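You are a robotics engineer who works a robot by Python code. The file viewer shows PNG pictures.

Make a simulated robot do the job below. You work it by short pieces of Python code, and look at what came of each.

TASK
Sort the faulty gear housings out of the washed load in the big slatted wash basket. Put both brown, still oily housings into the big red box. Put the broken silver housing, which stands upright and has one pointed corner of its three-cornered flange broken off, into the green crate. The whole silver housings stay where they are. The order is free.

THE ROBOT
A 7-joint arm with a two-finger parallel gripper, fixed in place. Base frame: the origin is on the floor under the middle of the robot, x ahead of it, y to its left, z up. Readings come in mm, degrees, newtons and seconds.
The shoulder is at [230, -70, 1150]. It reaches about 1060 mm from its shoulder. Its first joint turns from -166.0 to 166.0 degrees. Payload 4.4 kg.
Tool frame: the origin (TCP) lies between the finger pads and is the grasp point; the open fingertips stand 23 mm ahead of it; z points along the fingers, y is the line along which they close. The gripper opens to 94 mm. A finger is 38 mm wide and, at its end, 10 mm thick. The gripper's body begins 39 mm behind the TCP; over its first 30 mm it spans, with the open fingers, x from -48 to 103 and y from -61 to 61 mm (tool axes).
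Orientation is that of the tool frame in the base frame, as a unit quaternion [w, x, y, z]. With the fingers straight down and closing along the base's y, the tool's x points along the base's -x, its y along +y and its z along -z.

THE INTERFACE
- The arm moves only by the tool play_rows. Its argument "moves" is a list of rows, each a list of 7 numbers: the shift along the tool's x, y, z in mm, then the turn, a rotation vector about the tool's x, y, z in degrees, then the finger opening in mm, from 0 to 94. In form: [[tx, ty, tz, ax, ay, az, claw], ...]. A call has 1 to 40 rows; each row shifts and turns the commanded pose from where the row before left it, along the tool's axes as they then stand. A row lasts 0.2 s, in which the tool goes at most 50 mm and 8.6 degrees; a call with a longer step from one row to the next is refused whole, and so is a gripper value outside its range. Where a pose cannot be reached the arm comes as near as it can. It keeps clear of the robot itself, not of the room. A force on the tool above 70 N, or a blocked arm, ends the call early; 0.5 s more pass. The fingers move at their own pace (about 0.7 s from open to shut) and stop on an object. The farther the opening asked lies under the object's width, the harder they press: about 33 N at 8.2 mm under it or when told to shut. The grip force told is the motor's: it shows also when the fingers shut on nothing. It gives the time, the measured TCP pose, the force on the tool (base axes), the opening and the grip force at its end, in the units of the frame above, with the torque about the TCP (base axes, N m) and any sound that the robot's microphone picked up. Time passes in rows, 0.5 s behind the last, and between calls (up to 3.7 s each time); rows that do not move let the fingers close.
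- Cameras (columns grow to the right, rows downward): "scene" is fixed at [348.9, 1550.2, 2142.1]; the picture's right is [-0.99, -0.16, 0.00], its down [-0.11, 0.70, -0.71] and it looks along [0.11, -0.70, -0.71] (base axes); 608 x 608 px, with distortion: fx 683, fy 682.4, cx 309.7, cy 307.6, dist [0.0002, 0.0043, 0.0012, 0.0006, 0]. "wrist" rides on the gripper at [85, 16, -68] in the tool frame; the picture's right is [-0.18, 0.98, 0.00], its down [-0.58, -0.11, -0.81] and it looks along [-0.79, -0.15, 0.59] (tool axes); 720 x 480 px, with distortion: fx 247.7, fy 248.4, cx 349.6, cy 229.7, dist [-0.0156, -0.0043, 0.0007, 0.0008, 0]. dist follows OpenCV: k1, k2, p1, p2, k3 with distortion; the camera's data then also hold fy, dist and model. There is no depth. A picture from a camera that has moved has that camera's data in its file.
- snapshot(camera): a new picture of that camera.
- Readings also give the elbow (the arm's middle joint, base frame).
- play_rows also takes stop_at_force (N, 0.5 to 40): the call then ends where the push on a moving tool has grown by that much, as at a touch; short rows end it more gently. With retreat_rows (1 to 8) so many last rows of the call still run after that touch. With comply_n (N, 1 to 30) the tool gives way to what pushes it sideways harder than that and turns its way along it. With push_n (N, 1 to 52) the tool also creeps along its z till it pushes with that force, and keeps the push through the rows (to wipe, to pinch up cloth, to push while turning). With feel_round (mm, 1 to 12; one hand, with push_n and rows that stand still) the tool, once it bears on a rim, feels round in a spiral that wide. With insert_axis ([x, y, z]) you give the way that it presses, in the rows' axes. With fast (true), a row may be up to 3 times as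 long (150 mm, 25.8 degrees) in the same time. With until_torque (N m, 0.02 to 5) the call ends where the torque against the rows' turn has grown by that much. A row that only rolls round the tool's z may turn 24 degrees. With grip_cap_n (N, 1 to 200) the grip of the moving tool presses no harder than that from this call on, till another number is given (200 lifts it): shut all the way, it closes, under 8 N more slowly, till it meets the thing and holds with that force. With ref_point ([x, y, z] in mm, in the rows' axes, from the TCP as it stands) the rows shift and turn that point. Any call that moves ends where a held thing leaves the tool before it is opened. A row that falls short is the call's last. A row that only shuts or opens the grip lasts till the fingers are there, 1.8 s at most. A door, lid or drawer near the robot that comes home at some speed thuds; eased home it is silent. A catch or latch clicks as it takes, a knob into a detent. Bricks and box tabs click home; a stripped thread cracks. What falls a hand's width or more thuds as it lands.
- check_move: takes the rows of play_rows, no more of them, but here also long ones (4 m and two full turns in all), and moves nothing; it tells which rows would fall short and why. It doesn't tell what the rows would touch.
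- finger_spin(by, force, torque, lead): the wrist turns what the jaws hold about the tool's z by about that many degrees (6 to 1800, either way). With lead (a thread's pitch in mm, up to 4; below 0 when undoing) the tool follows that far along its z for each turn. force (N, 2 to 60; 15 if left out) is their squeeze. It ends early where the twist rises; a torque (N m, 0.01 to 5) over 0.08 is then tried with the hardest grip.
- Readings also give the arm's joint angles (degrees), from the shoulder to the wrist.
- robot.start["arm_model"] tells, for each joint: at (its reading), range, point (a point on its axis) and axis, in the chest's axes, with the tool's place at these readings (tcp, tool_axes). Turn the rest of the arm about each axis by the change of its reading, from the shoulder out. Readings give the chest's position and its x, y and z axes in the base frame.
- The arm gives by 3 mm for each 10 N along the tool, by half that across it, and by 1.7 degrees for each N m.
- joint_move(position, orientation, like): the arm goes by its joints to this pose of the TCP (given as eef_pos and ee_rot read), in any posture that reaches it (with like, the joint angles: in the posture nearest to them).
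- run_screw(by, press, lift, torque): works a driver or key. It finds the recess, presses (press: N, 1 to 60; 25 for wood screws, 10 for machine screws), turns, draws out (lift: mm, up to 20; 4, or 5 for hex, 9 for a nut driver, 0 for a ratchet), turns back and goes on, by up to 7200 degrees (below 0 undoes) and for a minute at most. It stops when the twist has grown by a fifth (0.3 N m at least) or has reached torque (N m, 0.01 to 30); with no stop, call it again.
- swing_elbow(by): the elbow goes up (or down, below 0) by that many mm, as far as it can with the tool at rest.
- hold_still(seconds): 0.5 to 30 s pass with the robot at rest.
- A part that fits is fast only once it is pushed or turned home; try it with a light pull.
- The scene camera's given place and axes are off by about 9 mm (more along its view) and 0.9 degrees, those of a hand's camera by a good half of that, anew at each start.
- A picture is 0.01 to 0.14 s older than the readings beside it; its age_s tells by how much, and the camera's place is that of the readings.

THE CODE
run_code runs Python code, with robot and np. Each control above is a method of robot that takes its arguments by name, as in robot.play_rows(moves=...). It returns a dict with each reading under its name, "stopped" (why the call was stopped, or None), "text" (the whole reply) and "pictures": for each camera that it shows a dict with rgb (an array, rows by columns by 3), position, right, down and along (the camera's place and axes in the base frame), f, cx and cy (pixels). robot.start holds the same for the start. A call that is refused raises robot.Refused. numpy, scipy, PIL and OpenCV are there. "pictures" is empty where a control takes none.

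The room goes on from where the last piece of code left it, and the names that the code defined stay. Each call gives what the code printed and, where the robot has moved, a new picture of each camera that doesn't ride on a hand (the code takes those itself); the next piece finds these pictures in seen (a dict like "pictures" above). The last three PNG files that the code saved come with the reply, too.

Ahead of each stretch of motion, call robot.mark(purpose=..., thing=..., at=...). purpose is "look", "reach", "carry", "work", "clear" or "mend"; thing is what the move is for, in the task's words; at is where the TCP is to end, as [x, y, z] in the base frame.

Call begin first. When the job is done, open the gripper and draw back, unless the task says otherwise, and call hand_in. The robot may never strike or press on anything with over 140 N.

Request:
begin()

```text
The code runs in /workdir/runs/start0.
time: 0.0
eef_pos: [231.1, 514.1, 1267.6]
ee_rot: [0.0, 0.001, 1.0, 0.0]
ft_force: [-0.2, -1.2, -0.5]
torque: [0.01, -0.03, 0.03]
width: 94.1
grasp_force: 0.0
joint angles: [-89.3, 18.8, 0.8, 95.5, -0.3, 65.7, 90.2]
elbow: [231.4, 118.7, 1579.5]
chest position: [230.9, 0.5, 1148.7]
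chest axes: [[1.0, 0.0004, -0.0008], [-0.0004, 1.0, -0.0006], [0.0008, 0.0006, 1.0]]
at 0 s; pictures: scene
```

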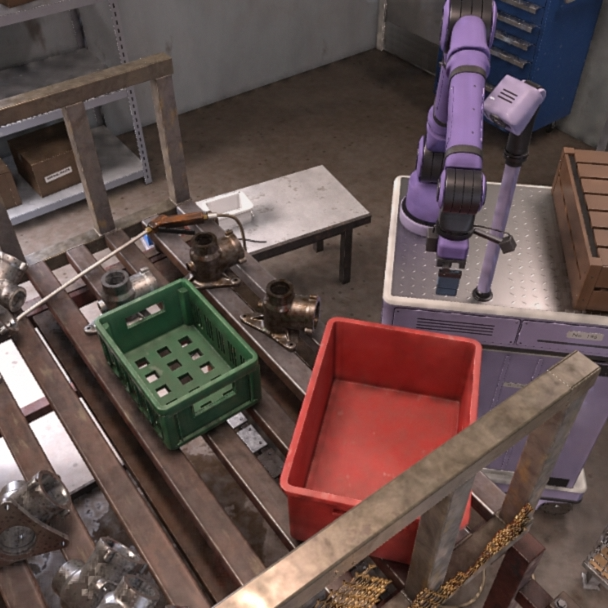

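```python
import numpy as np, cv2
from PIL import Image
print({k:v for k,v in robot.start.items() if k not in ('pictures',)})
for k,p in robot.start['pictures'].items():
    print(k,{a:b for a,b in p.items() if a!='rgb'})
s=robot.snapshot(camera='scene'); print(s.keys())
sc=s['pictures']['scene']
w=robot.snapshot(camera='wrist'); wr=w['pictures']['wrist']
print({a:b for a,b in wr.items() if a!='rgb'})
Image.fromarray(sc['rgb']).resize((1216,1216),Image.LANCZOS).save('scene0.png')
Image.fromarray(wr['rgb']).resize((1440,960),Image.LANCZOS).save('wrist0.png')
Image.fromarray(sc['rgb'][180:400,0:340]).resize((1360,880),Image.LANCZOS).save('crop0.png')
```

```text
{'stopped': None, 'text': 'time: 0.0\neef_pos: [231.1, 514.1, 1267.6]\nee_rot: [0.0, 0.001, 1.0, 0.0]\nft_force: [-0.2, -1.2, -0.5]\ntorque: [0.01, -0.03, 0.03]\nwidth: 94.1\ngrasp_force: 0.0\njoint angles: [-89.3, 18.8, 0.8, 95.5, -0.3, 65.7, 90.2]\nelbow: [231.4, 118.7, 1579.5]\nchest position: [230.9, 0.5, 1148.7]\nchest axes: [[1.0, 0.0004, -0.0008], [-0.0004, 1.0, -0.0006], [0.0008, 0.0006, 1.0]]', 'time': 0.0, 'eef_pos': [231.1, 514.1, 1267.6], 'ee_rot': [0.0, 0.001, 1.0, 0.0], 'ft_force': [-0.2, -1.2, -0.5], 'torque': [0.01, -0.03, 0.03], 'width': 94.1, 'grasp_force': 0.0, 'joint angles': [-89.3, 18.8, 0.8, 95.5, -0.3, 65.7, 90.2], 'elbow': [231.4, 118.7, 1579.5], 'chest position': [230.9, 0.5, 1148.7], 'chest axes': [[1.0, 0.0004, -0.0008], [-0.0004, 1.0, -0.0006], [0.0008, 0.0006, 1.0]], 'arm_model': {'at': [-89.33, 18.81, 0.8, 95.52, -0.29, 65.67, 90.19], 'range': [[-164.0, 164.0], [-84.0, 118.0], [-147.0, 147.0], [2.0, 147.0], [-164.0, 164.0], [-115.0, 115.0], [-172.0, 172.0]], 'point': [[-0.8, -70.6, -159.6], [-0.9, -70.7, 0.4], [-0.5, -25.7, 132.9], [0.4, 119.0, 428.6], [0.1, 256.9, 412.2], [-0.7, 513.2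, 296.5], [-0.7, 513.3, 226.5]], 'axis': [[0.0008, 0.0006, -1.0], [-0.9999, 0.0117, -0.0008], [0.003, 0.3218, 0.9468], [-1.0, -0.0016, 0.0037], [-0.0029, 0.9114, -0.4114], [-1.0, -0.0036, -0.0008], [0.0008, 0.0006, -1.0]], 'slides': [False, False, False, False, False, False, False], 'tcp': [-0.6, 513.3, 119.5], 'tool_axes': [[-1.0, -0.0003, -0.0008], [-0.0003, 1.0, 0.0006], [0.0008, 0.0006, -1.0]]}}
scene {'position': array([ 348.9, 1550.2, 2142.1]), 'right': array([-0.9878, -0.1555,  0.    ]), 'down': array([-0.1098,  0.6971, -0.7085]), 'along': array([ 0.1102, -0.6999, -0.7057]), 'f': 683.0, 'cx': 309.7, 'cy': 307.6, 'fy': 682.4, 'dist': array([0.0002, 0.0043, 0.0012, 0.0006, 0.    ]), 'model': 'radial', 'age_s': 0.045}
wrist {'position': array([ 144.9,  531. , 1336.1]), 'right': array([1.832e-01, 9.830e-01, 4.000e-04]), 'down': array([ 0.5807, -0.1085,  0.8069]), 'along': array([ 0.7933, -0.1476, -0.5907]), 'f': 247.7, 'cx': 349.6, 'cy': 229.7, 'fy': 248.4, 'dist': array([-0.0156, -0.0043,  0.0007,  0.0008,  0.    ]), 'model': 'radial', 'age_s': 0.047}
dict_keys(['stopped', 'text', 'taken', 'pictures'])
{'position': array([ 144.9,  531. , 1336.1]), 'right': array([1.832e-01, 9.830e-01, 4.000e-04]), 'down': array([ 0.5807, -0.1085,  0.8069]), 'along': array([ 0.7933, -0.1476, -0.5907]), 'f': 247.7, 'cx': 349.6, 'cy': 229.7, 'fy': 248.4, 'dist': array([-0.0156, -0.0043,  0.0007,  0.0008,  0.    ]), 'model': 'radial', 'age_s': 0.047}
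at 0 s; pictures: scene0.png, wrist0.png, crop0.png
```

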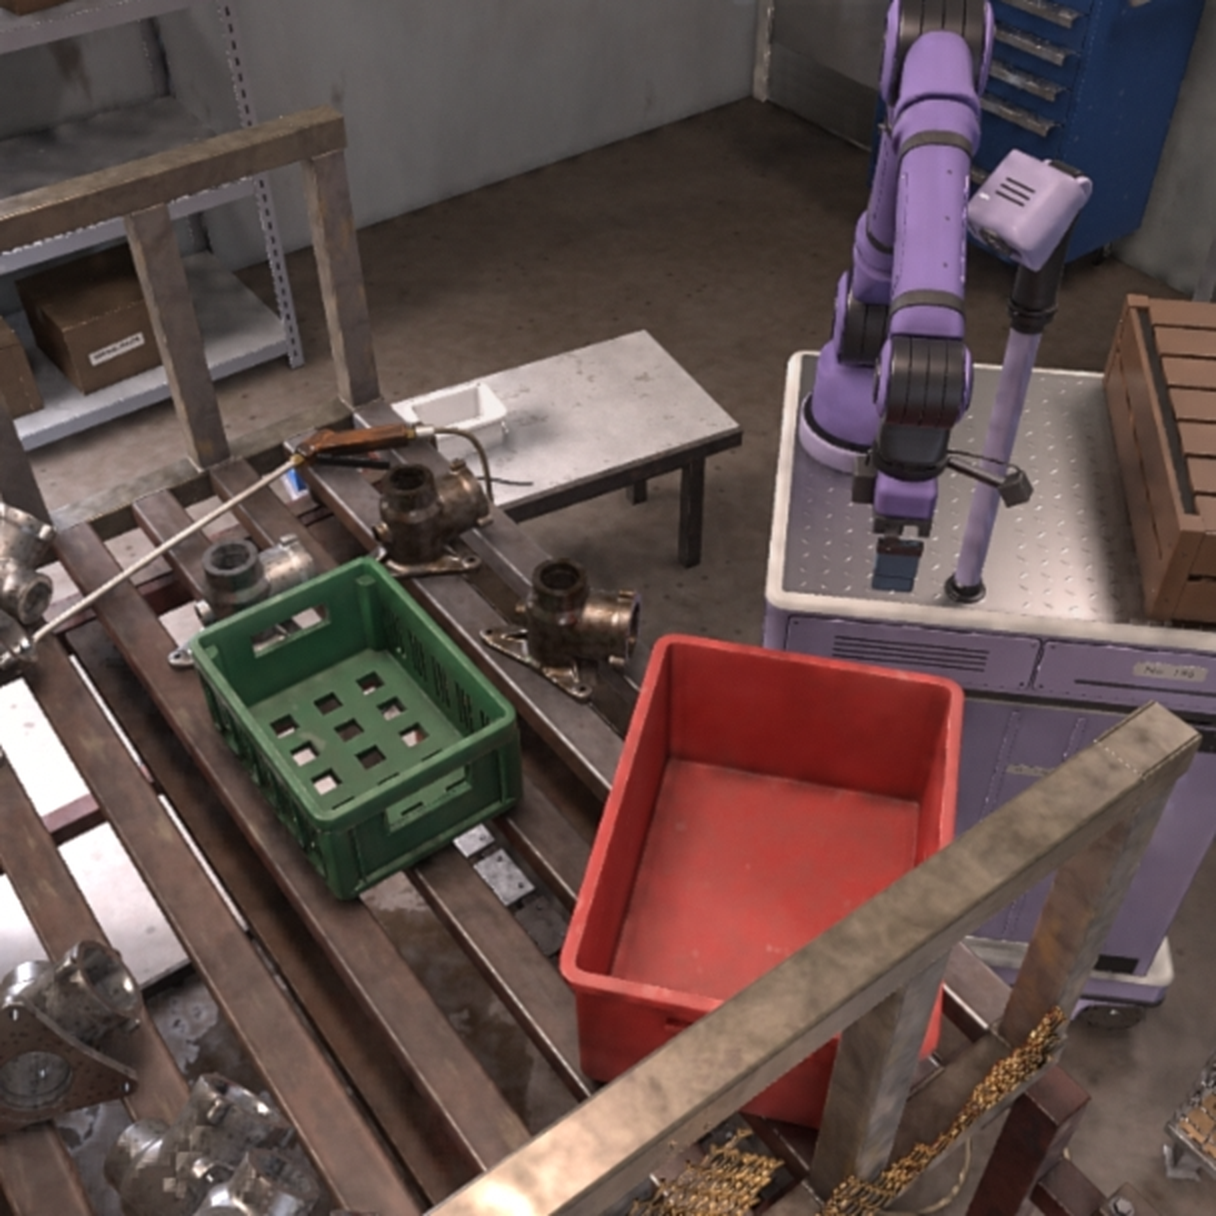

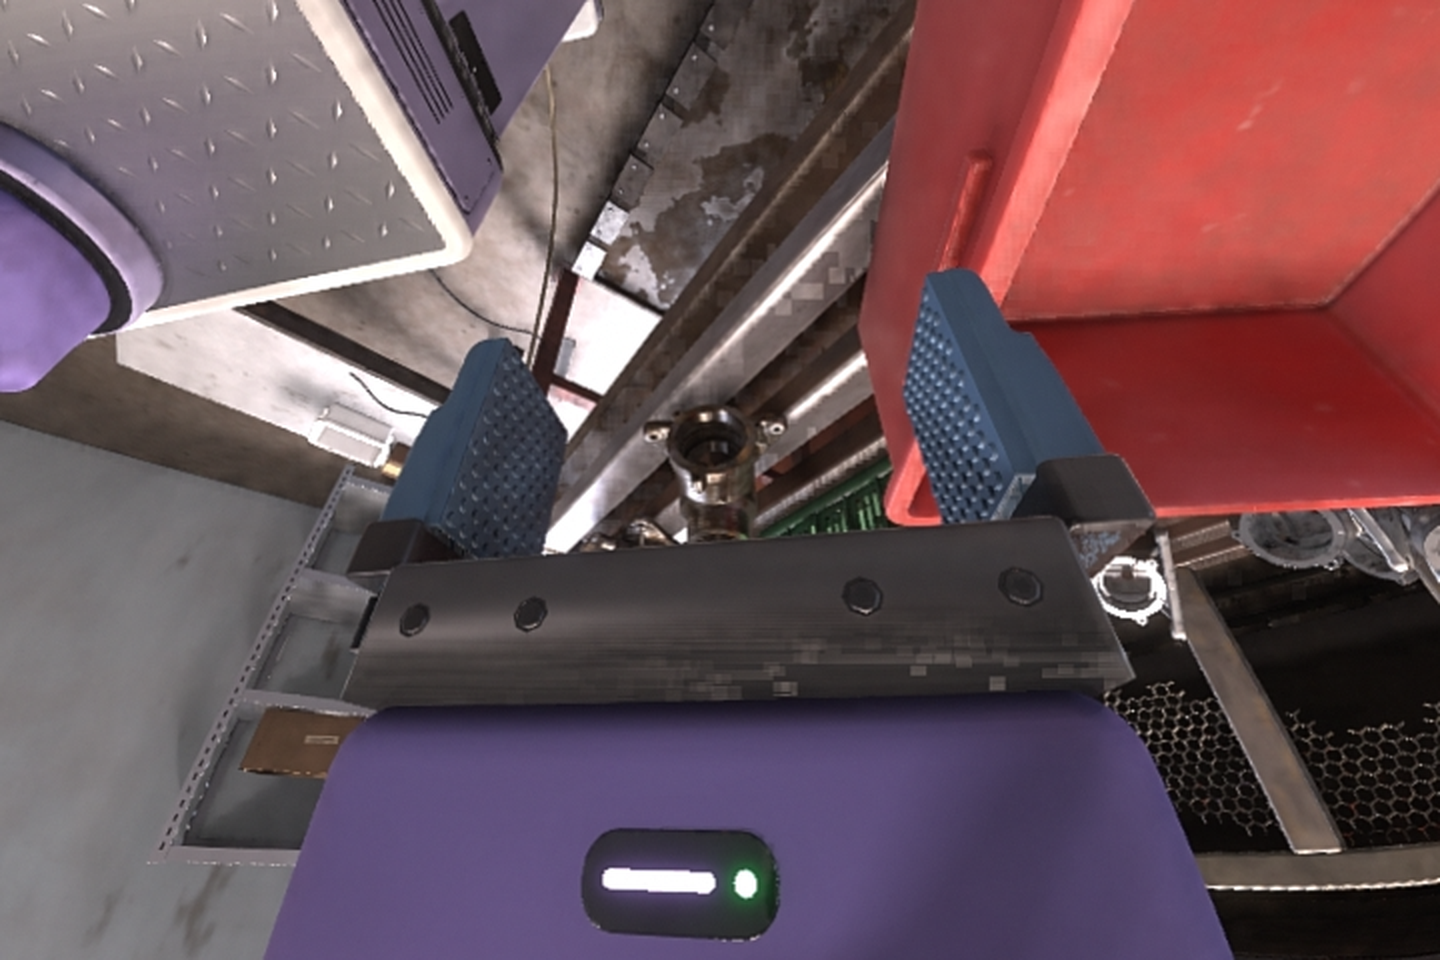

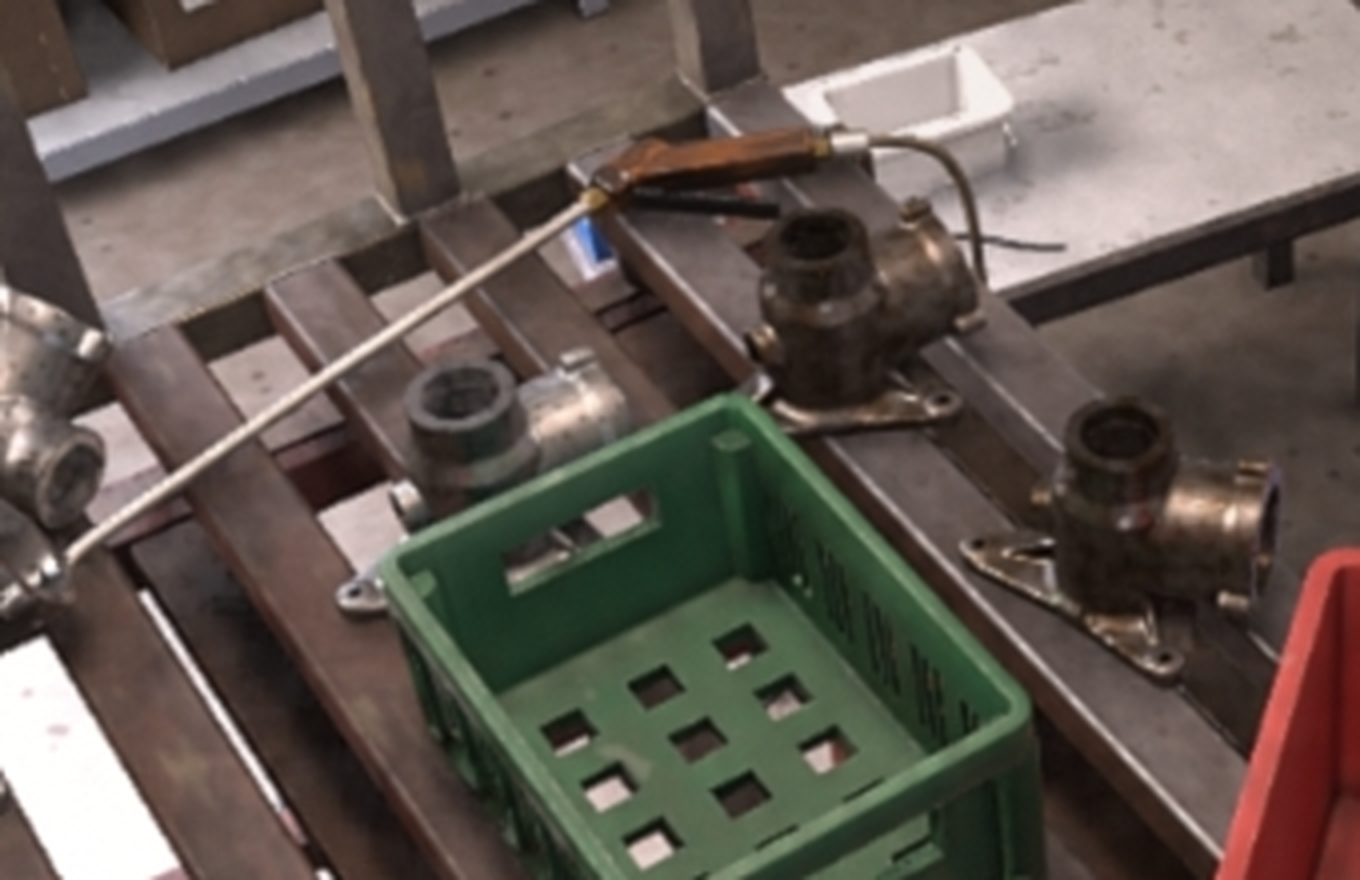

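```python
from scipy.spatial.transform import Rotation as Rot
def K(c): return np.array([[c['f'],0,c['cx']],[0,c['fy'],c['cy']],[0,0,1.]])
def Rm(c):
    M=np.array([c['right'],c['down'],c['along']],float); U,_,V=np.linalg.svd(M); return U@V
def ray(c,uv):
    p=cv2.undistortPoints(np.array([[uv]],float),K(c),np.array(c['dist'],float))[0,0]
    d=Rm(c).T@np.array([p[0],p[1],1]); return np.array(c['position'],float),d/np.linalg.norm(d)
def onz(c,uv,z):
    o,d=ray(c,uv); return o+d*(z-o[2])/d[2]
def proj(c,P):
    P=np.atleast_2d(np.array(P,float)); q=(P-c['position'])@Rm(c).T
    return cv2.projectPoints(q,np.zeros(3),np.zeros(3),K(c),np.array(c['dist'],float))[0][:,0]
def tri(*obs):
    A=np.zeros((3,3));b=np.zeros(3);rs=[]
    for c,uv in obs:
        o,d=ray(c,uv);M=np.eye(3)-np.outer(d,d);A+=M;b+=M@o;rs.append((o,M))
    P=np.linalg.solve(A,b); return P.round(1),[round(float(np.linalg.norm(M@(P-o))),1) for o,M in rs]
def crop(c,x0,y0,x1,y1,s,name,gamma=1.0,pts=None):
    im=c['rgb'][y0:y1,x0:x1].astype(float)/255
    im=(im**gamma*255).astype(np.uint8)
    im=cv2.resize(im,None,fx=s,fy=s,interpolation=cv2.INTER_CUBIC)
    st=10 if s>=6 else 20 if s>=3 else 50
    for x in range((x0//st+1)*st,x1,st):
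        X=int((x-x0+.5)*s); cv2.line(im,(X,0),(X,8),(255,255,0),1); cv2.putText(im,str(x),(X-12,20),0,0.4,(255,255,0),1)
    for y in range((y0//st+1)*st,y1,st):
        Y=int((y-y0+.5)*s); cv2.line(im,(0,Y),(8,Y),(255,255,0),1); cv2.putText(im,str(y),(10,Y+4),0,0.4,(255,255,0),1)
    if pts is not None:
        for p in pts: cv2.circle(im,(int((p[0]-x0+.5)*s),int((p[1]-y0+.5)*s)),2,(0,255,255),-1)
    Image.fromarray(im).save(name)
def avg(cam,n=6):
    ps=[robot.snapshot(camera=cam)['pictures'][cam] for _ in range(n)]
    p=dict(ps[-1]); p['rgb']=np.mean([q['rgb'] for q in ps],0).astype(np.uint8); return p
sc=avg('scene'); wr=avg('wrist'); sc0=sc; wr0=wr
crop(sc,225,260,345,360,10,'a.png',0.7)
crop(wr,280,180,460,290,7,'b.png',0.7)
print('corner',tri((sc,(289.6,344.6)),(wr,(388.3,213.8))))
print('red rim corner',tri((sc,(331,319)),(wr,(500,60))))
for z in (850,900,950): print(z,onz(sc,(289.6,344.6),z),onz(wr,(388.3,213.8),z),onz(wr,(327.8,216.3),z))
```

```text
corner (array([554.6, 538.7, 999.2]), [1.5, 1.5])
red rim corner (array([ 353.8,  621.9, 1123.4]), [109.4, 109.4])
850 [580.3809869  408.44775936 850.        ] [738.74916887 540.81396973 850.        ] [716.45574777 356.03707281 850.        ]
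900 [571.42343769 452.62979792 900.        ] [677.66614389 539.80450977 900.        ] [657.6658128  374.03367096 900.        ]
950 [562.46588847 496.81183649 950.        ] [616.58311891 538.79504981 950.        ] [598.87587783 392.03026911 950.        ]
at 0 s; pictures: a.png, b.png
```

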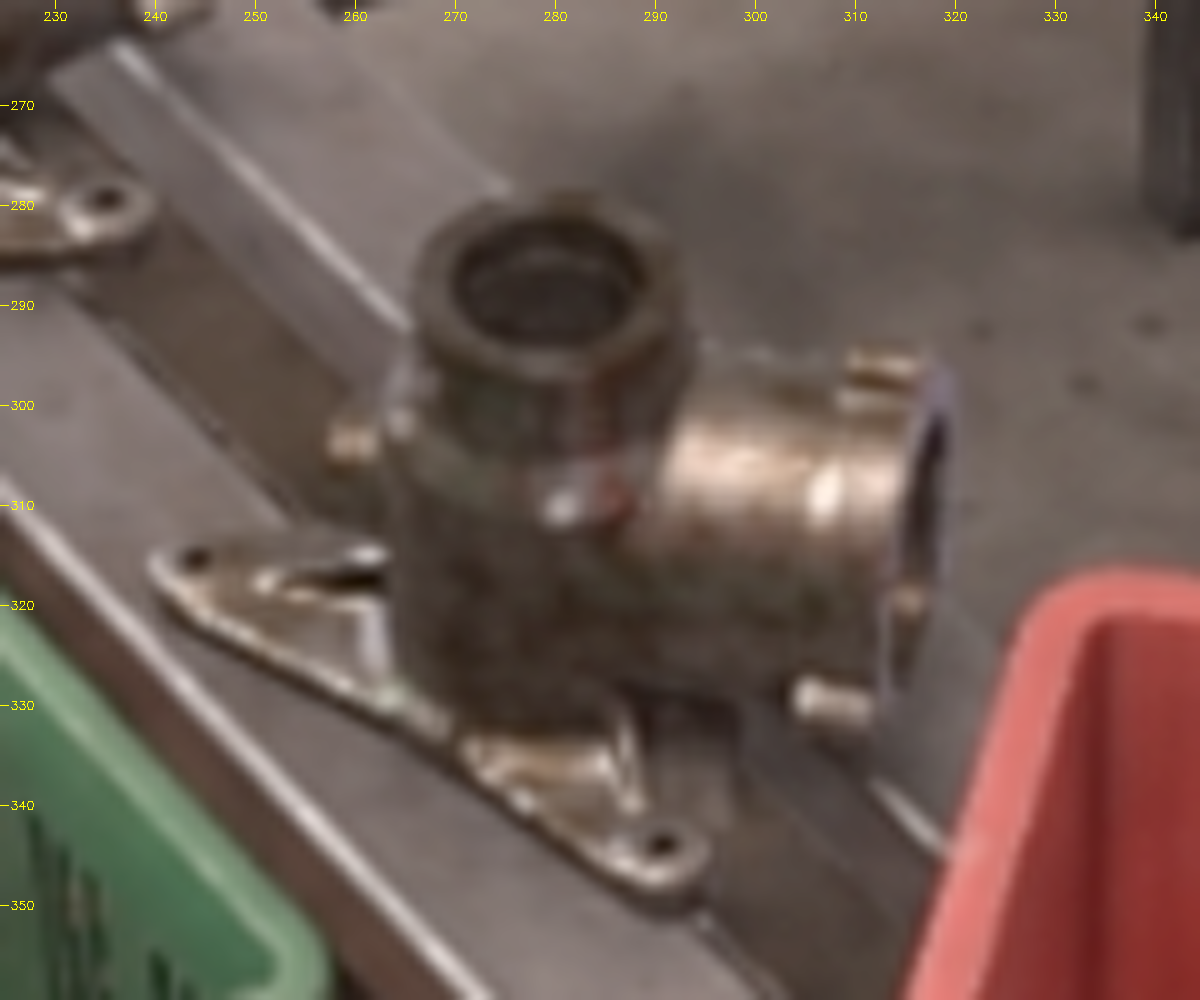

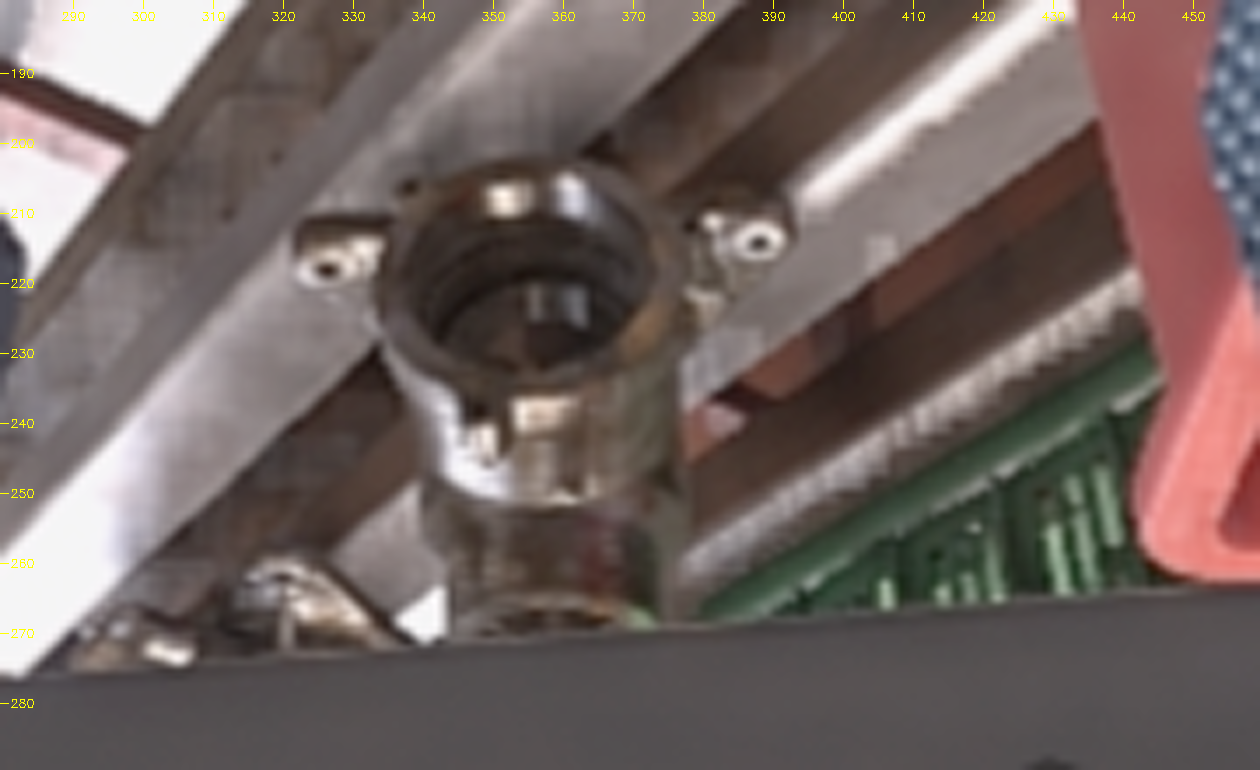

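```python
np.set_printoptions(precision=1,suppress=True)
H1,e=tri((sc,(290.2,343.5)),(wr,(387.6,213.6)));print(H1,e)
zf=H1[2]
H2=onz(wr,(325.9,217.6),zf);H3=onz(sc,(243.7,315.0),zf);print(H2,H3,np.linalg.norm(H1-H2),np.linalg.norm(H1-H3),np.linalg.norm(H2-H3),(H1+H2+H3)/3)
print('port',tri((sc,(316.3,311)),(wr,(355,218.5))))
print('top front',tri((sc,(292.5,288)),(wr,(358,264.5))))
for z in (1080,1090,1100,1110,1120,1130): print(z,onz(sc,(279,287.5),z),onz(sc,(265.5,287.5),z),onz(sc,(292.5,287.5),z))
crop(sc,260,300,500,580,4,'a.png',0.8)
crop(sc,70,210,270,460,5,'b.png',0.7)
crop(wr,400,0,720,330,3,'c.png',0.8)
```

```text
[ 553.2  536.8 1000.3] [0.8, 0.8]
[ 543.2  405.  1000.3] [ 676.2  466.1 1000.3] 132.17434506401548 141.82693872000715 146.29972563539548 [ 590.9  469.3 1000.3]
port (array([ 502.7,  473.9, 1046.6]), [1.4, 1.4])
top front (array([ 557.4,  471.2, 1111.1]), [1.4, 1.4])
1080 [ 593.7  443.7 1080. ] [ 624.   448.5 1080. ] [ 563.4  439.  1080. ]
1090 [ 591.4  454.1 1090. ] [ 621.4  458.9 1090. ] [ 561.4  449.4 1090. ]
1100 [ 589.1  464.6 1100. ] [ 618.8  469.2 1100. ] [ 559.4  459.9 1100. ]
1110 [ 586.8  475.  1110. ] [ 616.2  479.6 1110. ] [ 557.3  470.3 1110. ]
1120 [ 584.5  485.4 1120. ] [ 613.6  490.  1120. ] [ 555.3  480.8 1120. ]
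1130 [ 582.2  495.8 1130. ] [ 611.   500.4 1130. ] [ 553.3  491.3 1130. ]
at 0 s; pictures: a.png, b.png, c.png
```

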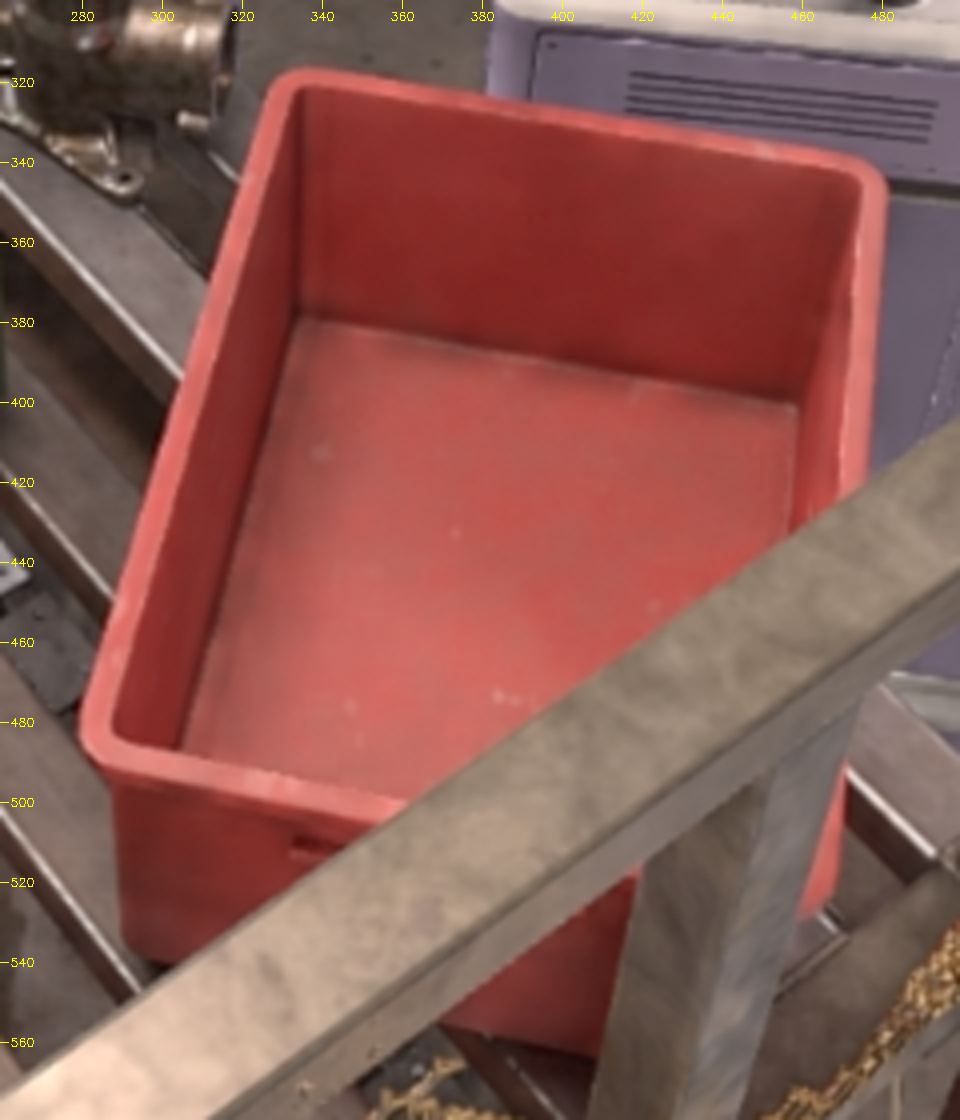

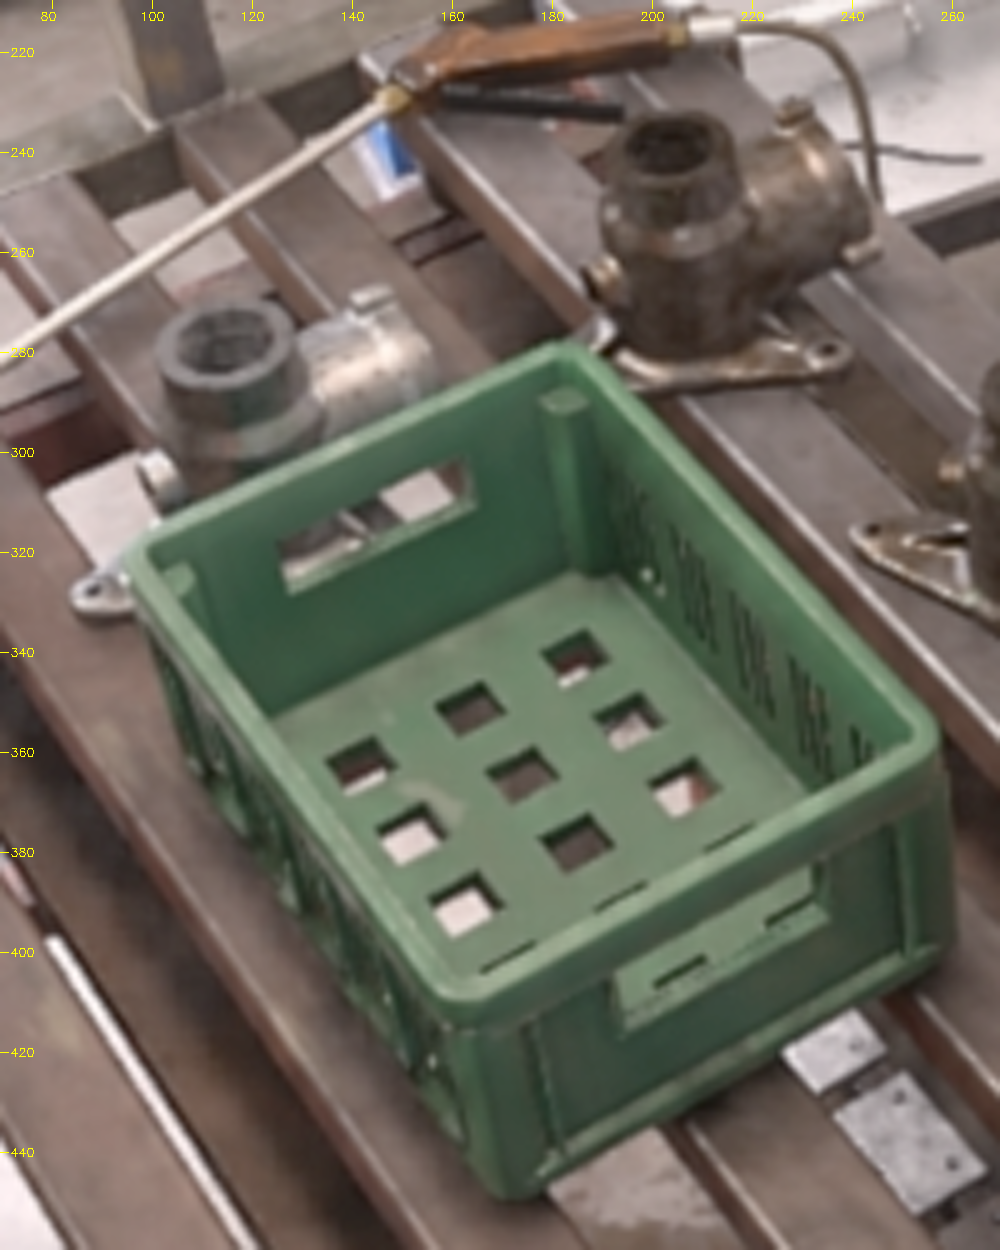

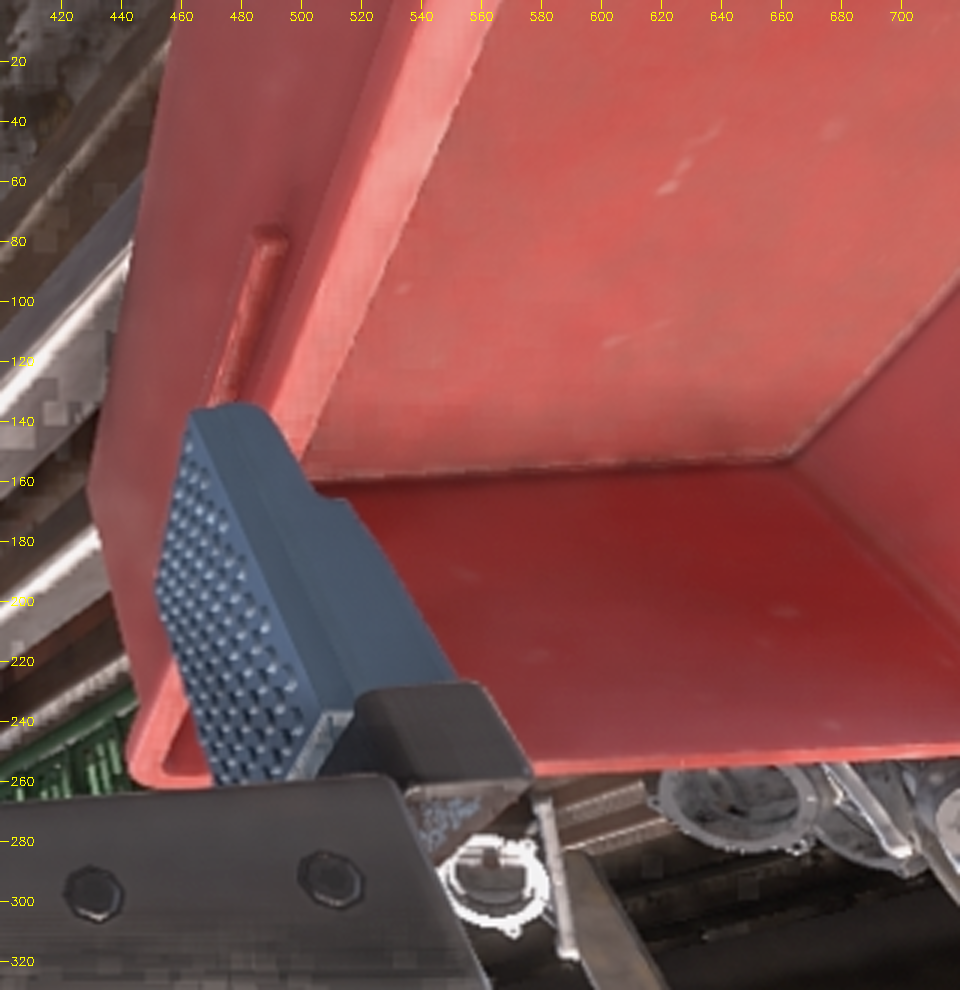

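```python
print('rim inner corner',tri((sc,(333,322)),(wr,(455,257))))
print('rim outer corner',tri((sc,(329.5,317.5)),(wr,(445.5,259))))
print('floor mark',tri((sc,(384,473)),(wr,(622,62))), tri((sc,(346.5,476)),(wr,(604,114))),tri((sc,(373,432.5)),(wr,(534,96))))
print('floor corner wr',onz(wr,(663,152),997),'sc',onz(sc,(334,379),997),onz(sc,(458,401),997),onz(sc,(305,487),997))
print('box outer bottom',onz(sc,(291,536),990),onz(wr,(429,162),990))
for z in (1150,1170,1190):
    print(z,[onz(sc,p,z) for p in [(333,322),(475,343),(288,484)]])
print('crate bottom',[onz(sc,p,990) for p in [(171,449),(259,402)]])
for z in (1090,1100,1110,1120):
    print(z,[onz(sc,p,z) for p in [(181,277),(257,355),(160,411),(93,320)]])
print('crate floor',[onz(sc,p,997) for p in [(184,341),(141.5,362.5),(162,390),(206,367),(173.5,364),(124,353),(186,324)]])
print('B top',onz(sc,(203,238.5),1107),'B holes',onz(sc,(234.7,279.3),1000))
print('S top',onz(sc,(114.5,277.5),1107),'S holes',onz(sc,(88.5,328.3),1000))
print('far post base',onz(sc,(178,203),990),onz(sc,(102,235),990))
for z in (1250,1300,1350,1400): print(z,'far rail',onz(sc,(168,57),z),'near rail',onz(sc,(577,351),z),onz(sc,(599,368),z),onz(sc,(215,605),z))
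print('near post base',onz(sc,(510,525),990),onz(sc,(425,600),990))
print('gun',[onz(sc,p,1010) for p in [(150,229),(205,217),(18,320)]])
```

```text
rim inner corner (array([ 450. ,  617.1, 1170.7]), [1.9, 1.9])
rim outer corner (array([ 458. ,  605.7, 1169.1]), [0.8, 0.8])
floor mark (array([317.5, 836.9, 999.9]), [0.5, 0.5]) (array([ 387.9,  854.5, 1000.4]), [0.1, 0.1]) (array([346.7, 746. , 997.1]), [0.3, 0.3])
floor corner wr [ 480. 1001.  997.] sc [442.3 621.4 997. ] [178.9 639.4 997. ] [462.1 888.  997. ]
box outer bottom [471.8 984.8 990. ] [440.7 615.4 990. ]
1150 [array([ 451. ,  599.6, 1150. ]), array([ 169.3,  612.8, 1150. ]), array([ 475.3,  975.4, 1150. ])]
1170 [array([ 449. ,  618.8, 1170. ]), array([ 172.9,  631.7, 1170. ]), array([ 472.8,  987. , 1170. ])]
1190 [array([ 446.9,  637.9, 1190. ]), array([ 176.5,  650.6, 1190. ]), array([ 470.2,  998.5, 1190. ])]
crate bottom [array([738.2, 842. , 990. ]), array([590.2, 701.6, 990. ])]
1090 [array([ 819.4,  454.4, 1090. ]), array([ 598.1,  659. , 1090. ]), array([ 750.2,  825.2, 1090. ]), array([ 966.5,  616.1, 1090. ])]
1100 [array([ 814.9,  464.8, 1100. ]), array([ 595.7,  667.4, 1100. ]), array([ 746.4,  832.1, 1100. ]), array([ 960.6,  624.9, 1100. ])]
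1110 [array([ 810.4,  475.2, 1110. ]), array([ 593.3,  675.9, 1110. ]), array([ 742.6,  839. , 1110. ]), array([ 954.8,  633.8, 1110. ])]
1120 [array([ 805.9,  485.7, 1120. ]), array([ 591. ,  684.4, 1120. ]), array([ 738.8,  845.8, 1120. ]), array([ 948.9,  642.7, 1120. ])]
crate floor [array([792.3, 564.7, 997. ]), array([866.4, 641. , 997. ]), array([798.4, 707.7, 997. ]), array([722.9, 631.5, 997. ]), array([795.6, 634.2, 997. ]), array([914.1, 620.4, 997. ]), array([802.9, 512.4, 997. ])]
B top [ 799.1  331.7 1107. ] B holes [ 725.9  348.3 1000. ]
S top [ 959.1  496.9 1107. ] S holes [1019.5  563.1 1000. ]
far post base [961.9  51.  990. ] [1121.3  221.4  990. ]
1250 far rail [1062.  -301.6 1250. ] near rail [  12.6  698.6 1250. ] [ -19.7  732.4 1250. ] [ 524.3 1220.2 1250. ]
1300 far rail [1022.  -197.9 1300. ] near rail [  31.4  746.3 1300. ] [   0.9  778.2 1300. ] [ 514.5 1238.7 1300. ]
1350 far rail [ 982.1  -94.1 1350. ] near rail [  50.3  794.  1350. ] [  21.6  824.1 1350. ] [ 504.6 1257.2 1350. ]
1400 far rail [ 942.1    9.7 1400. ] near rail [  69.1  841.8 1400. ] [  42.3  869.9 1400. ] [ 494.8 1275.7 1400. ]
near post base [ 84.2 902.  990. ] [ 231.1 1061.3  990. ]
gun [array([ 991.1,  200.6, 1010. ]), array([ 860.4,  127.3, 1010. ]), array([1184.6,  571.8, 1010. ])]
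at 0 s; pictures: none, as the robot has not moved
```

```python
def qR(q): return Rot.from_quat([q[1],q[2],q[3],q[0]])
def Rq(R):
    q=R.as_quat(); return [q[3],q[0],q[1],q[2]]
def ori(yaw,lean=0):
    # tool x points to azimuth yaw; lean>0: fingers tip toward tool x azimuth (camera side rises)
    a=np.radians(yaw); d=np.array([np.cos(a),np.sin(a),0]); l=np.radians(lean)
    z=np.sin(l)*d+np.cos(l)*np.array([0,0,-1.]); x=np.cos(l)*d+np.sin(l)*np.array([0,0,1.])
    return Rot.from_matrix(np.array([x,np.cross(z,x),z]).T)
cur=dict(p=np.array(robot.start['eef_pos']),R=qR(robot.start['ee_rot']),w=94.)
def torows(poses,p=None,R=None):
    p=cur['p'] if p is None else p; R=cur['R'] if R is None else R; rows=[]
    for P,Q,w in poses:
        rows.append([*map(float,R.inv().apply(np.array(P)-p)),*map(float,np.degrees((R.inv()*Q).as_rotvec())),float(w)]); p=np.array(P,float);R=Q
    return rows
def chk(poses): print(robot.check_move(moves=torows(poses))['text'])
tp=[[0,0,0],[0,47,23],[85,16,-68],[103,16,-39],[103,16,-69],[-48,0,-39],[-48,0,-69],[0,61,-39],[0,0,-177]]
pts=proj(sc,cur['p']+cur['R'].apply(tp)); print(pts)
crop(sc,410,160,530,310,7,'a.png',0.7,pts)
chk([([588,472,1180],ori(180),94),([588,472,1095],ori(180),94),([588,472,1310],ori(190),94),([344,907,1310],ori(206),94),([344,907,1100],ori(206),94)])
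chk([([799,332,1200],ori(227),94),([799,332,1095],ori(227),94),([799,332,1250],ori(227),94)])
chk([([600,600,1300],ori(120),94),([930,470,1180],ori(62,25),94),([959,497,1098],ori(62,25),94),([945,480,1245],ori(62,25),94),([775,660,1245],ori(75,25),94),([775,660,1105],ori(75,25),94)])
```

```text
[[452.3 261.6]
 [450.3 286.5]
 [504.2 244.2]
 [510.9 257.1]
 [514.3 244.7]
 [429.9 243.6]
 [431.9 231.2]
 [455.1 267.1]
 [467.1 185.8]]
would fall short: row 4, 5 (row 4: the arm is stretched; short by 219.0 mm and 7.0 degrees; no clear posture reaches the last pose from here)
every row is in reach
every row is in reach
at 0 s; pictures: scene, a.png
```

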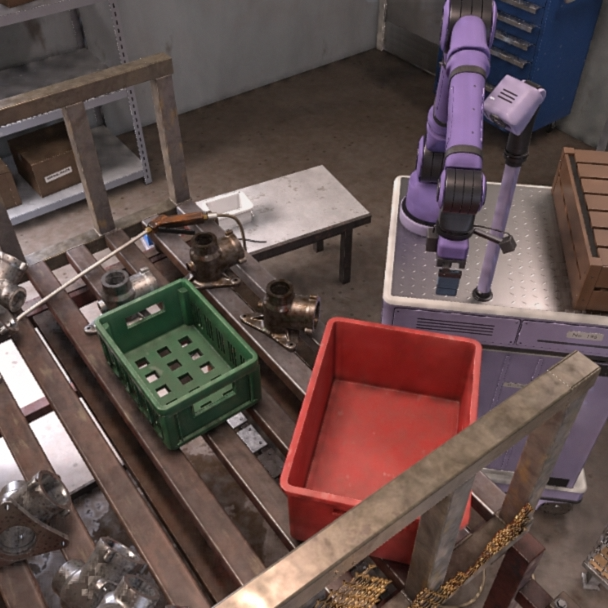

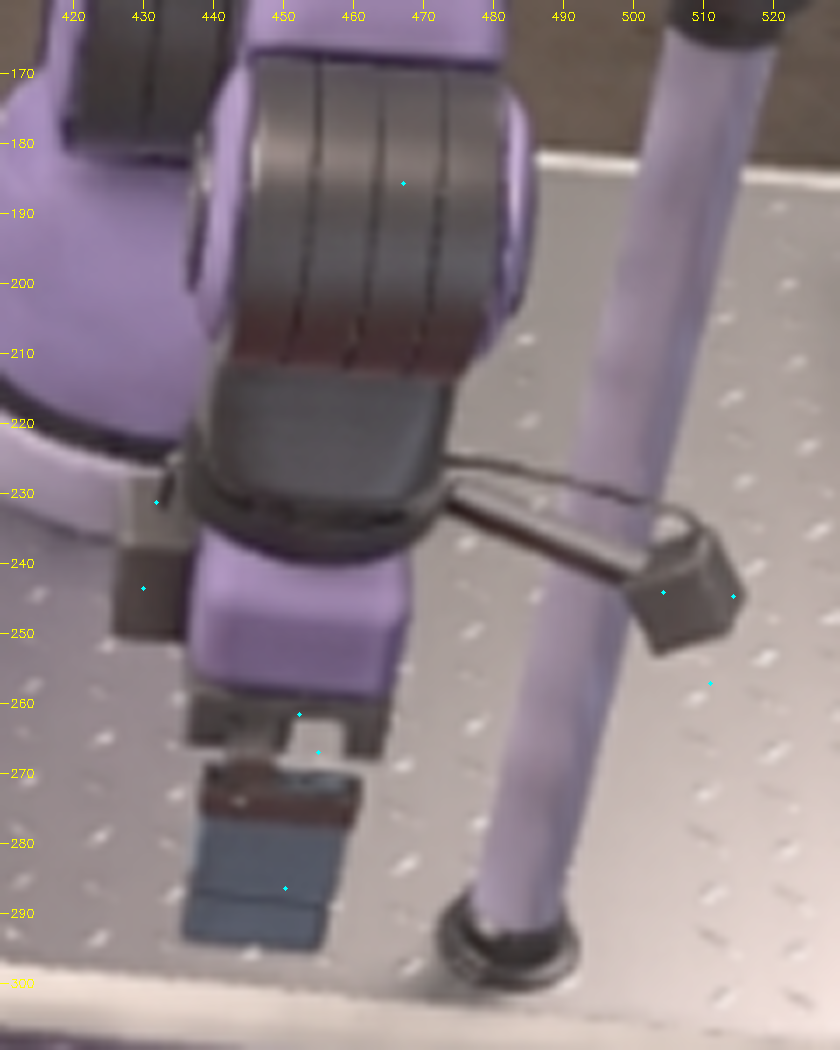

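```python
tp=[[x,y,23] for x in(-19,19) for y in(-57,-47,47,57)]
pts=proj(wr,cur['p']+cur['R'].apply(tp)); print(np.c_[tp,pts])
crop(wr,180,150,300,290,7,'a.png',0.7,pts)
crop(wr,435,120,555,270,7,'b.png',0.7,pts)
crop(wr,0,0,280,200,4,'c.png',0.8)
```

```text
[[-19.  -57.   23.  260.6 221.7]
 [-19.  -47.   23.  276.2 219.8]
 [-19.   47.   23.  440.3 200. ]
 [-19.   57.   23.  459.6 197.7]
 [ 19.  -57.   23.  224.  173.7]
 [ 19.  -47.   23.  243.  170.6]
 [ 19.   47.   23.  450.  138.5]
 [ 19.   57.   23.  475.1 134.8]]
at 0 s; pictures: a.png, b.png, c.png
```

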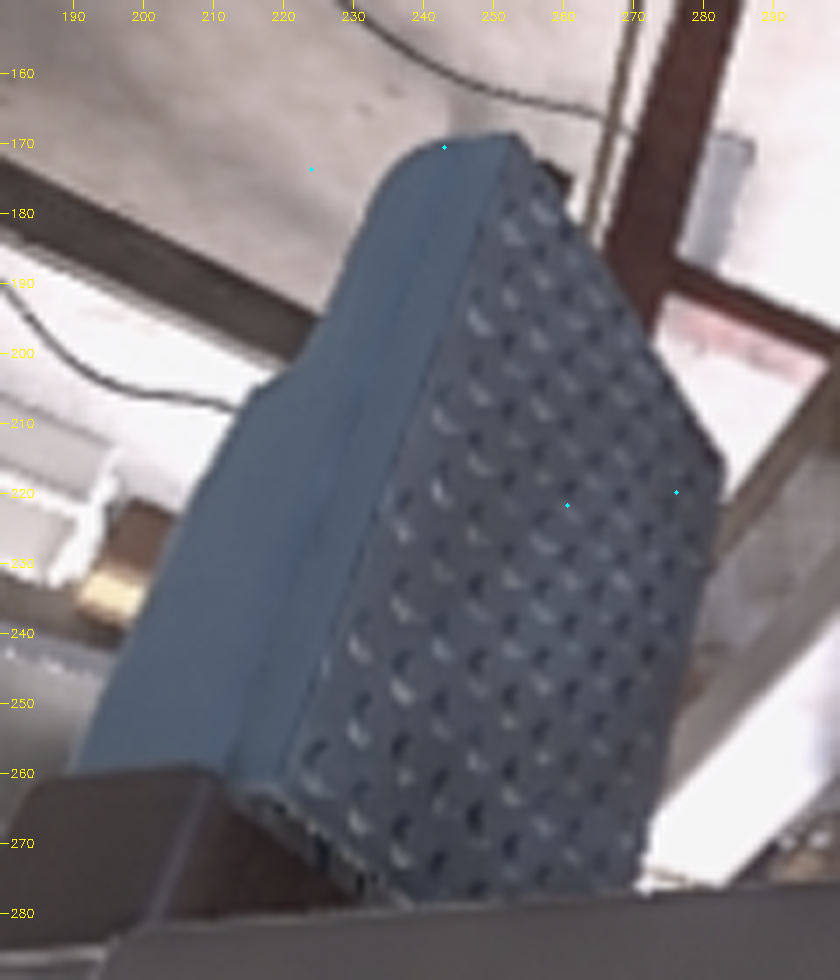

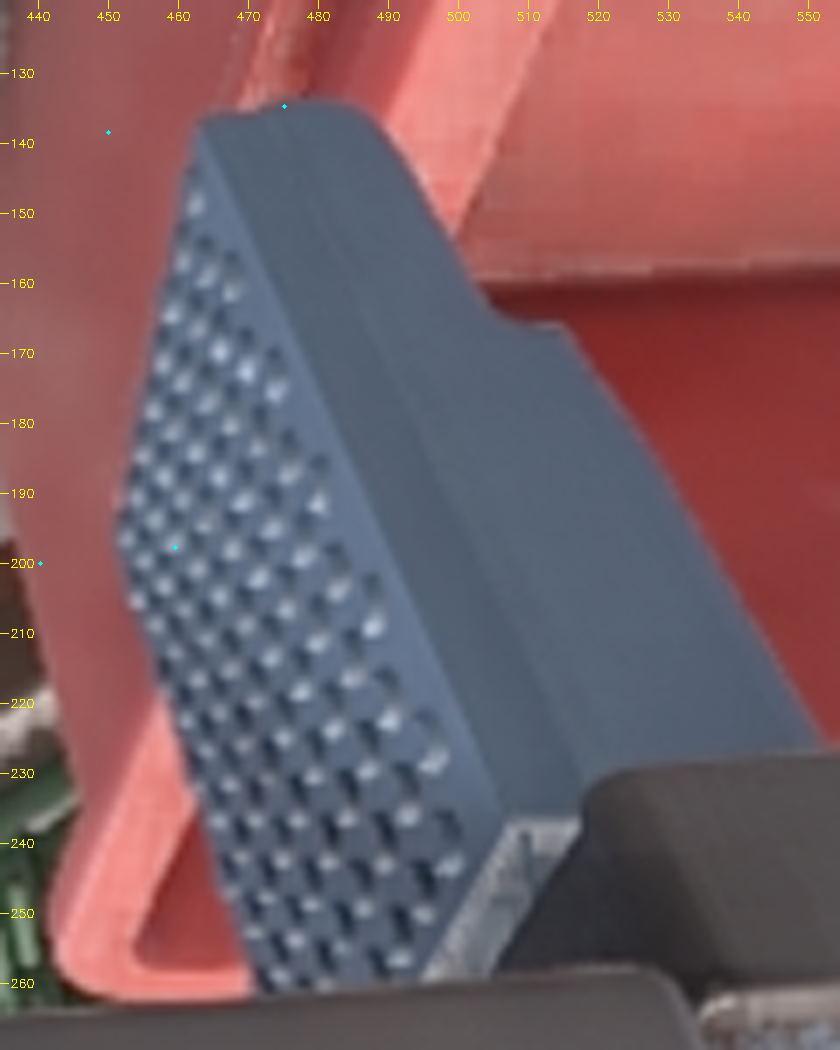

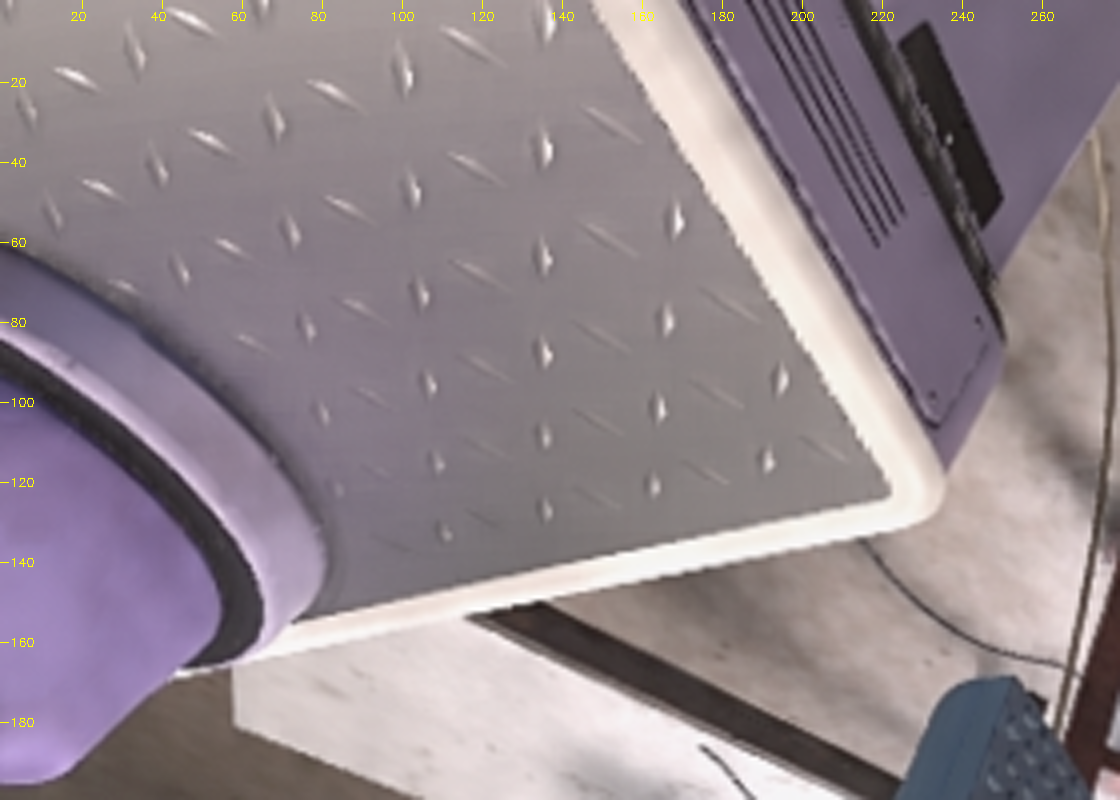

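```python
from scipy.optimize import least_squares
def corr(c,d):
    R=Rm(c); c2=dict(c); c2['position']=np.array(c['position'])+R.T@d[:3]
    R2=Rot.from_rotvec(np.radians(d[3:6])).as_matrix()@R
    c2['right'],c2['down'],c2['along']=R2; return c2
sc0['kind']='s'; wr0['kind']='w'
P0=cur['p'].copy();R0=cur['R']
def T0(v): return P0+R0.apply(v)
known=[(wr0,T0([19,-47,23]),(253,168.2),1.),(wr0,T0([-19,-47,23]),(283,216),1.),(wr0,T0([19,47,23]),(462.7,136.3),1.),(wr0,T0([-19,47,23]),(450.7,194.5),1.5),
       (sc0,T0([-19,55,23]),(435.7,293.8),.8),(sc0,T0([19,55,23]),(455.3,295.2),.8)]
ties={'A_h1':[(sc0,(290.2,343.5)),(wr0,(387.6,213.6))],
 'A_port':[(sc0,(316.3,311)),(wr0,(355,218.5))],
 'rim_in':[(sc0,(333.5,322)),(wr0,(454.5,256.5))],
 'm1':[(sc0,(384,473)),(wr0,(622,62))],'m2':[(sc0,(346.5,476)),(wr0,(604,114))],'m3':[(sc0,(373,432.5)),(wr0,(534,96))],
 'cart':[(sc0,(391.5,295)),(wr0,(222,123))]}
D={'s':np.zeros(6),'w':np.zeros(6)}
def C(c): return corr(c,D[c['kind']])
def bundle(verbose=True):
    names=list(ties); X0=np.concatenate([np.zeros(12)]+[tri(*ties[n])[0] for n in names])
    def f(x):
        d={'s':x[:6],'w':x[6:12]}; cache={}
        def cc(c):
            if id(c) not in cache: cache[id(c)]=corr(c,d[c['kind']])
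            return cache[id(c)]
        r=[x[:3]/np.array([5,5,9]),x[3:6]/0.55,x[6:9]/3.5,x[9:12]/0.35]
        for c,P,uv,s in known: r.append((proj(cc(c),P)[0]-uv)/s)
        for i,n in enumerate(names):
            for c,uv in ties[n]: r.append((proj(cc(c),x[12+3*i:15+3*i])[0]-uv)/(0.7 if c['kind']=='s' else 1.0))
        return np.concatenate(r)
    o=least_squares(f,X0,loss='soft_l1',f_scale=2); D['s']=o.x[:6];D['w']=o.x[6:12]
    out={n:o.x[12+3*i:15+3*i] for i,n in enumerate(names)}
    if verbose:
        print('scene',np.round(D['s'],2).tolist(),'wrist',np.round(D['w'],2).tolist(),'cost',round(o.cost,1),'max',np.abs(o.fun).max().round(1))
        for n in names: print(n,out[n])
    return out
pt=bundle()
S=C(sc0);W=C(wr0);zf=pt['A_h1'][2]
hs=[pt['A_h1'],onz(W,(325.9,217.6),zf),onz(S,(243.7,315.0),zf)];print(hs,np.mean(hs,0),[np.linalg.norm(hs[i]-hs[i-1]).round() for i in range(3)])
print('top front',tri((S,(292.5,288)),(W,(358,264.5))))
for z in (1090,1100,1110): print(z,onz(S,(279,287.5),z))
zr=pt['rim_in'][2]; print('rim',[onz(S,p,zr) for p in [(333.5,322),(475,343),(288,484)]])
zb=pt['m1'][2]; print('floor',onz(W,(663,152),zb),onz(S,(334,379),zb),onz(S,(458,401),zb),onz(S,(305,487),zb))
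```

```text
scene [0.18, -3.5, 3.84, -0.33, -0.37, -0.33] wrist [-4.95, 0.81, 0.25, 0.25, -0.07, 0.28] cost 11.0 max 2.3
A_h1 [ 543.5  530.9 1012.8]
A_port [ 493.   469.9 1059.7]
rim_in [ 441.   608.5 1177.4]
m1 [ 313.5  826.  1005.5]
m2 [ 383.2  843.4 1006.2]
m3 [ 341.8  735.9 1004.8]
cart [328.8 275.7 954.1]
[array([ 543.5,  530.9, 1012.8]), array([ 532.7,  404. , 1012.8]), array([ 666.1,  457.5, 1012.8])] [ 580.8  464.1 1012.8] [np.float64(143.0), np.float64(127.0), np.float64(144.0)]
top front (array([ 547. ,  466.9, 1121.8]), [1.4, 1.4])
1090 [ 584.3  434.2 1090. ]
1100 [ 582.1  444.7 1100. ]
1110 [ 579.8  455.3 1110. ]
rim [array([ 440.7,  609.1, 1177.4]), array([ 166.4,  624.7, 1177.4]), array([ 468.4,  977.6, 1177.4])]
floor [ 470.6  983.9 1005.5] [ 435.   611.5 1005.5] [ 172.7  631.9 1005.5] [ 457.   878.  1005.5]
at 0 s; pictures: none, as the robot has not moved
```

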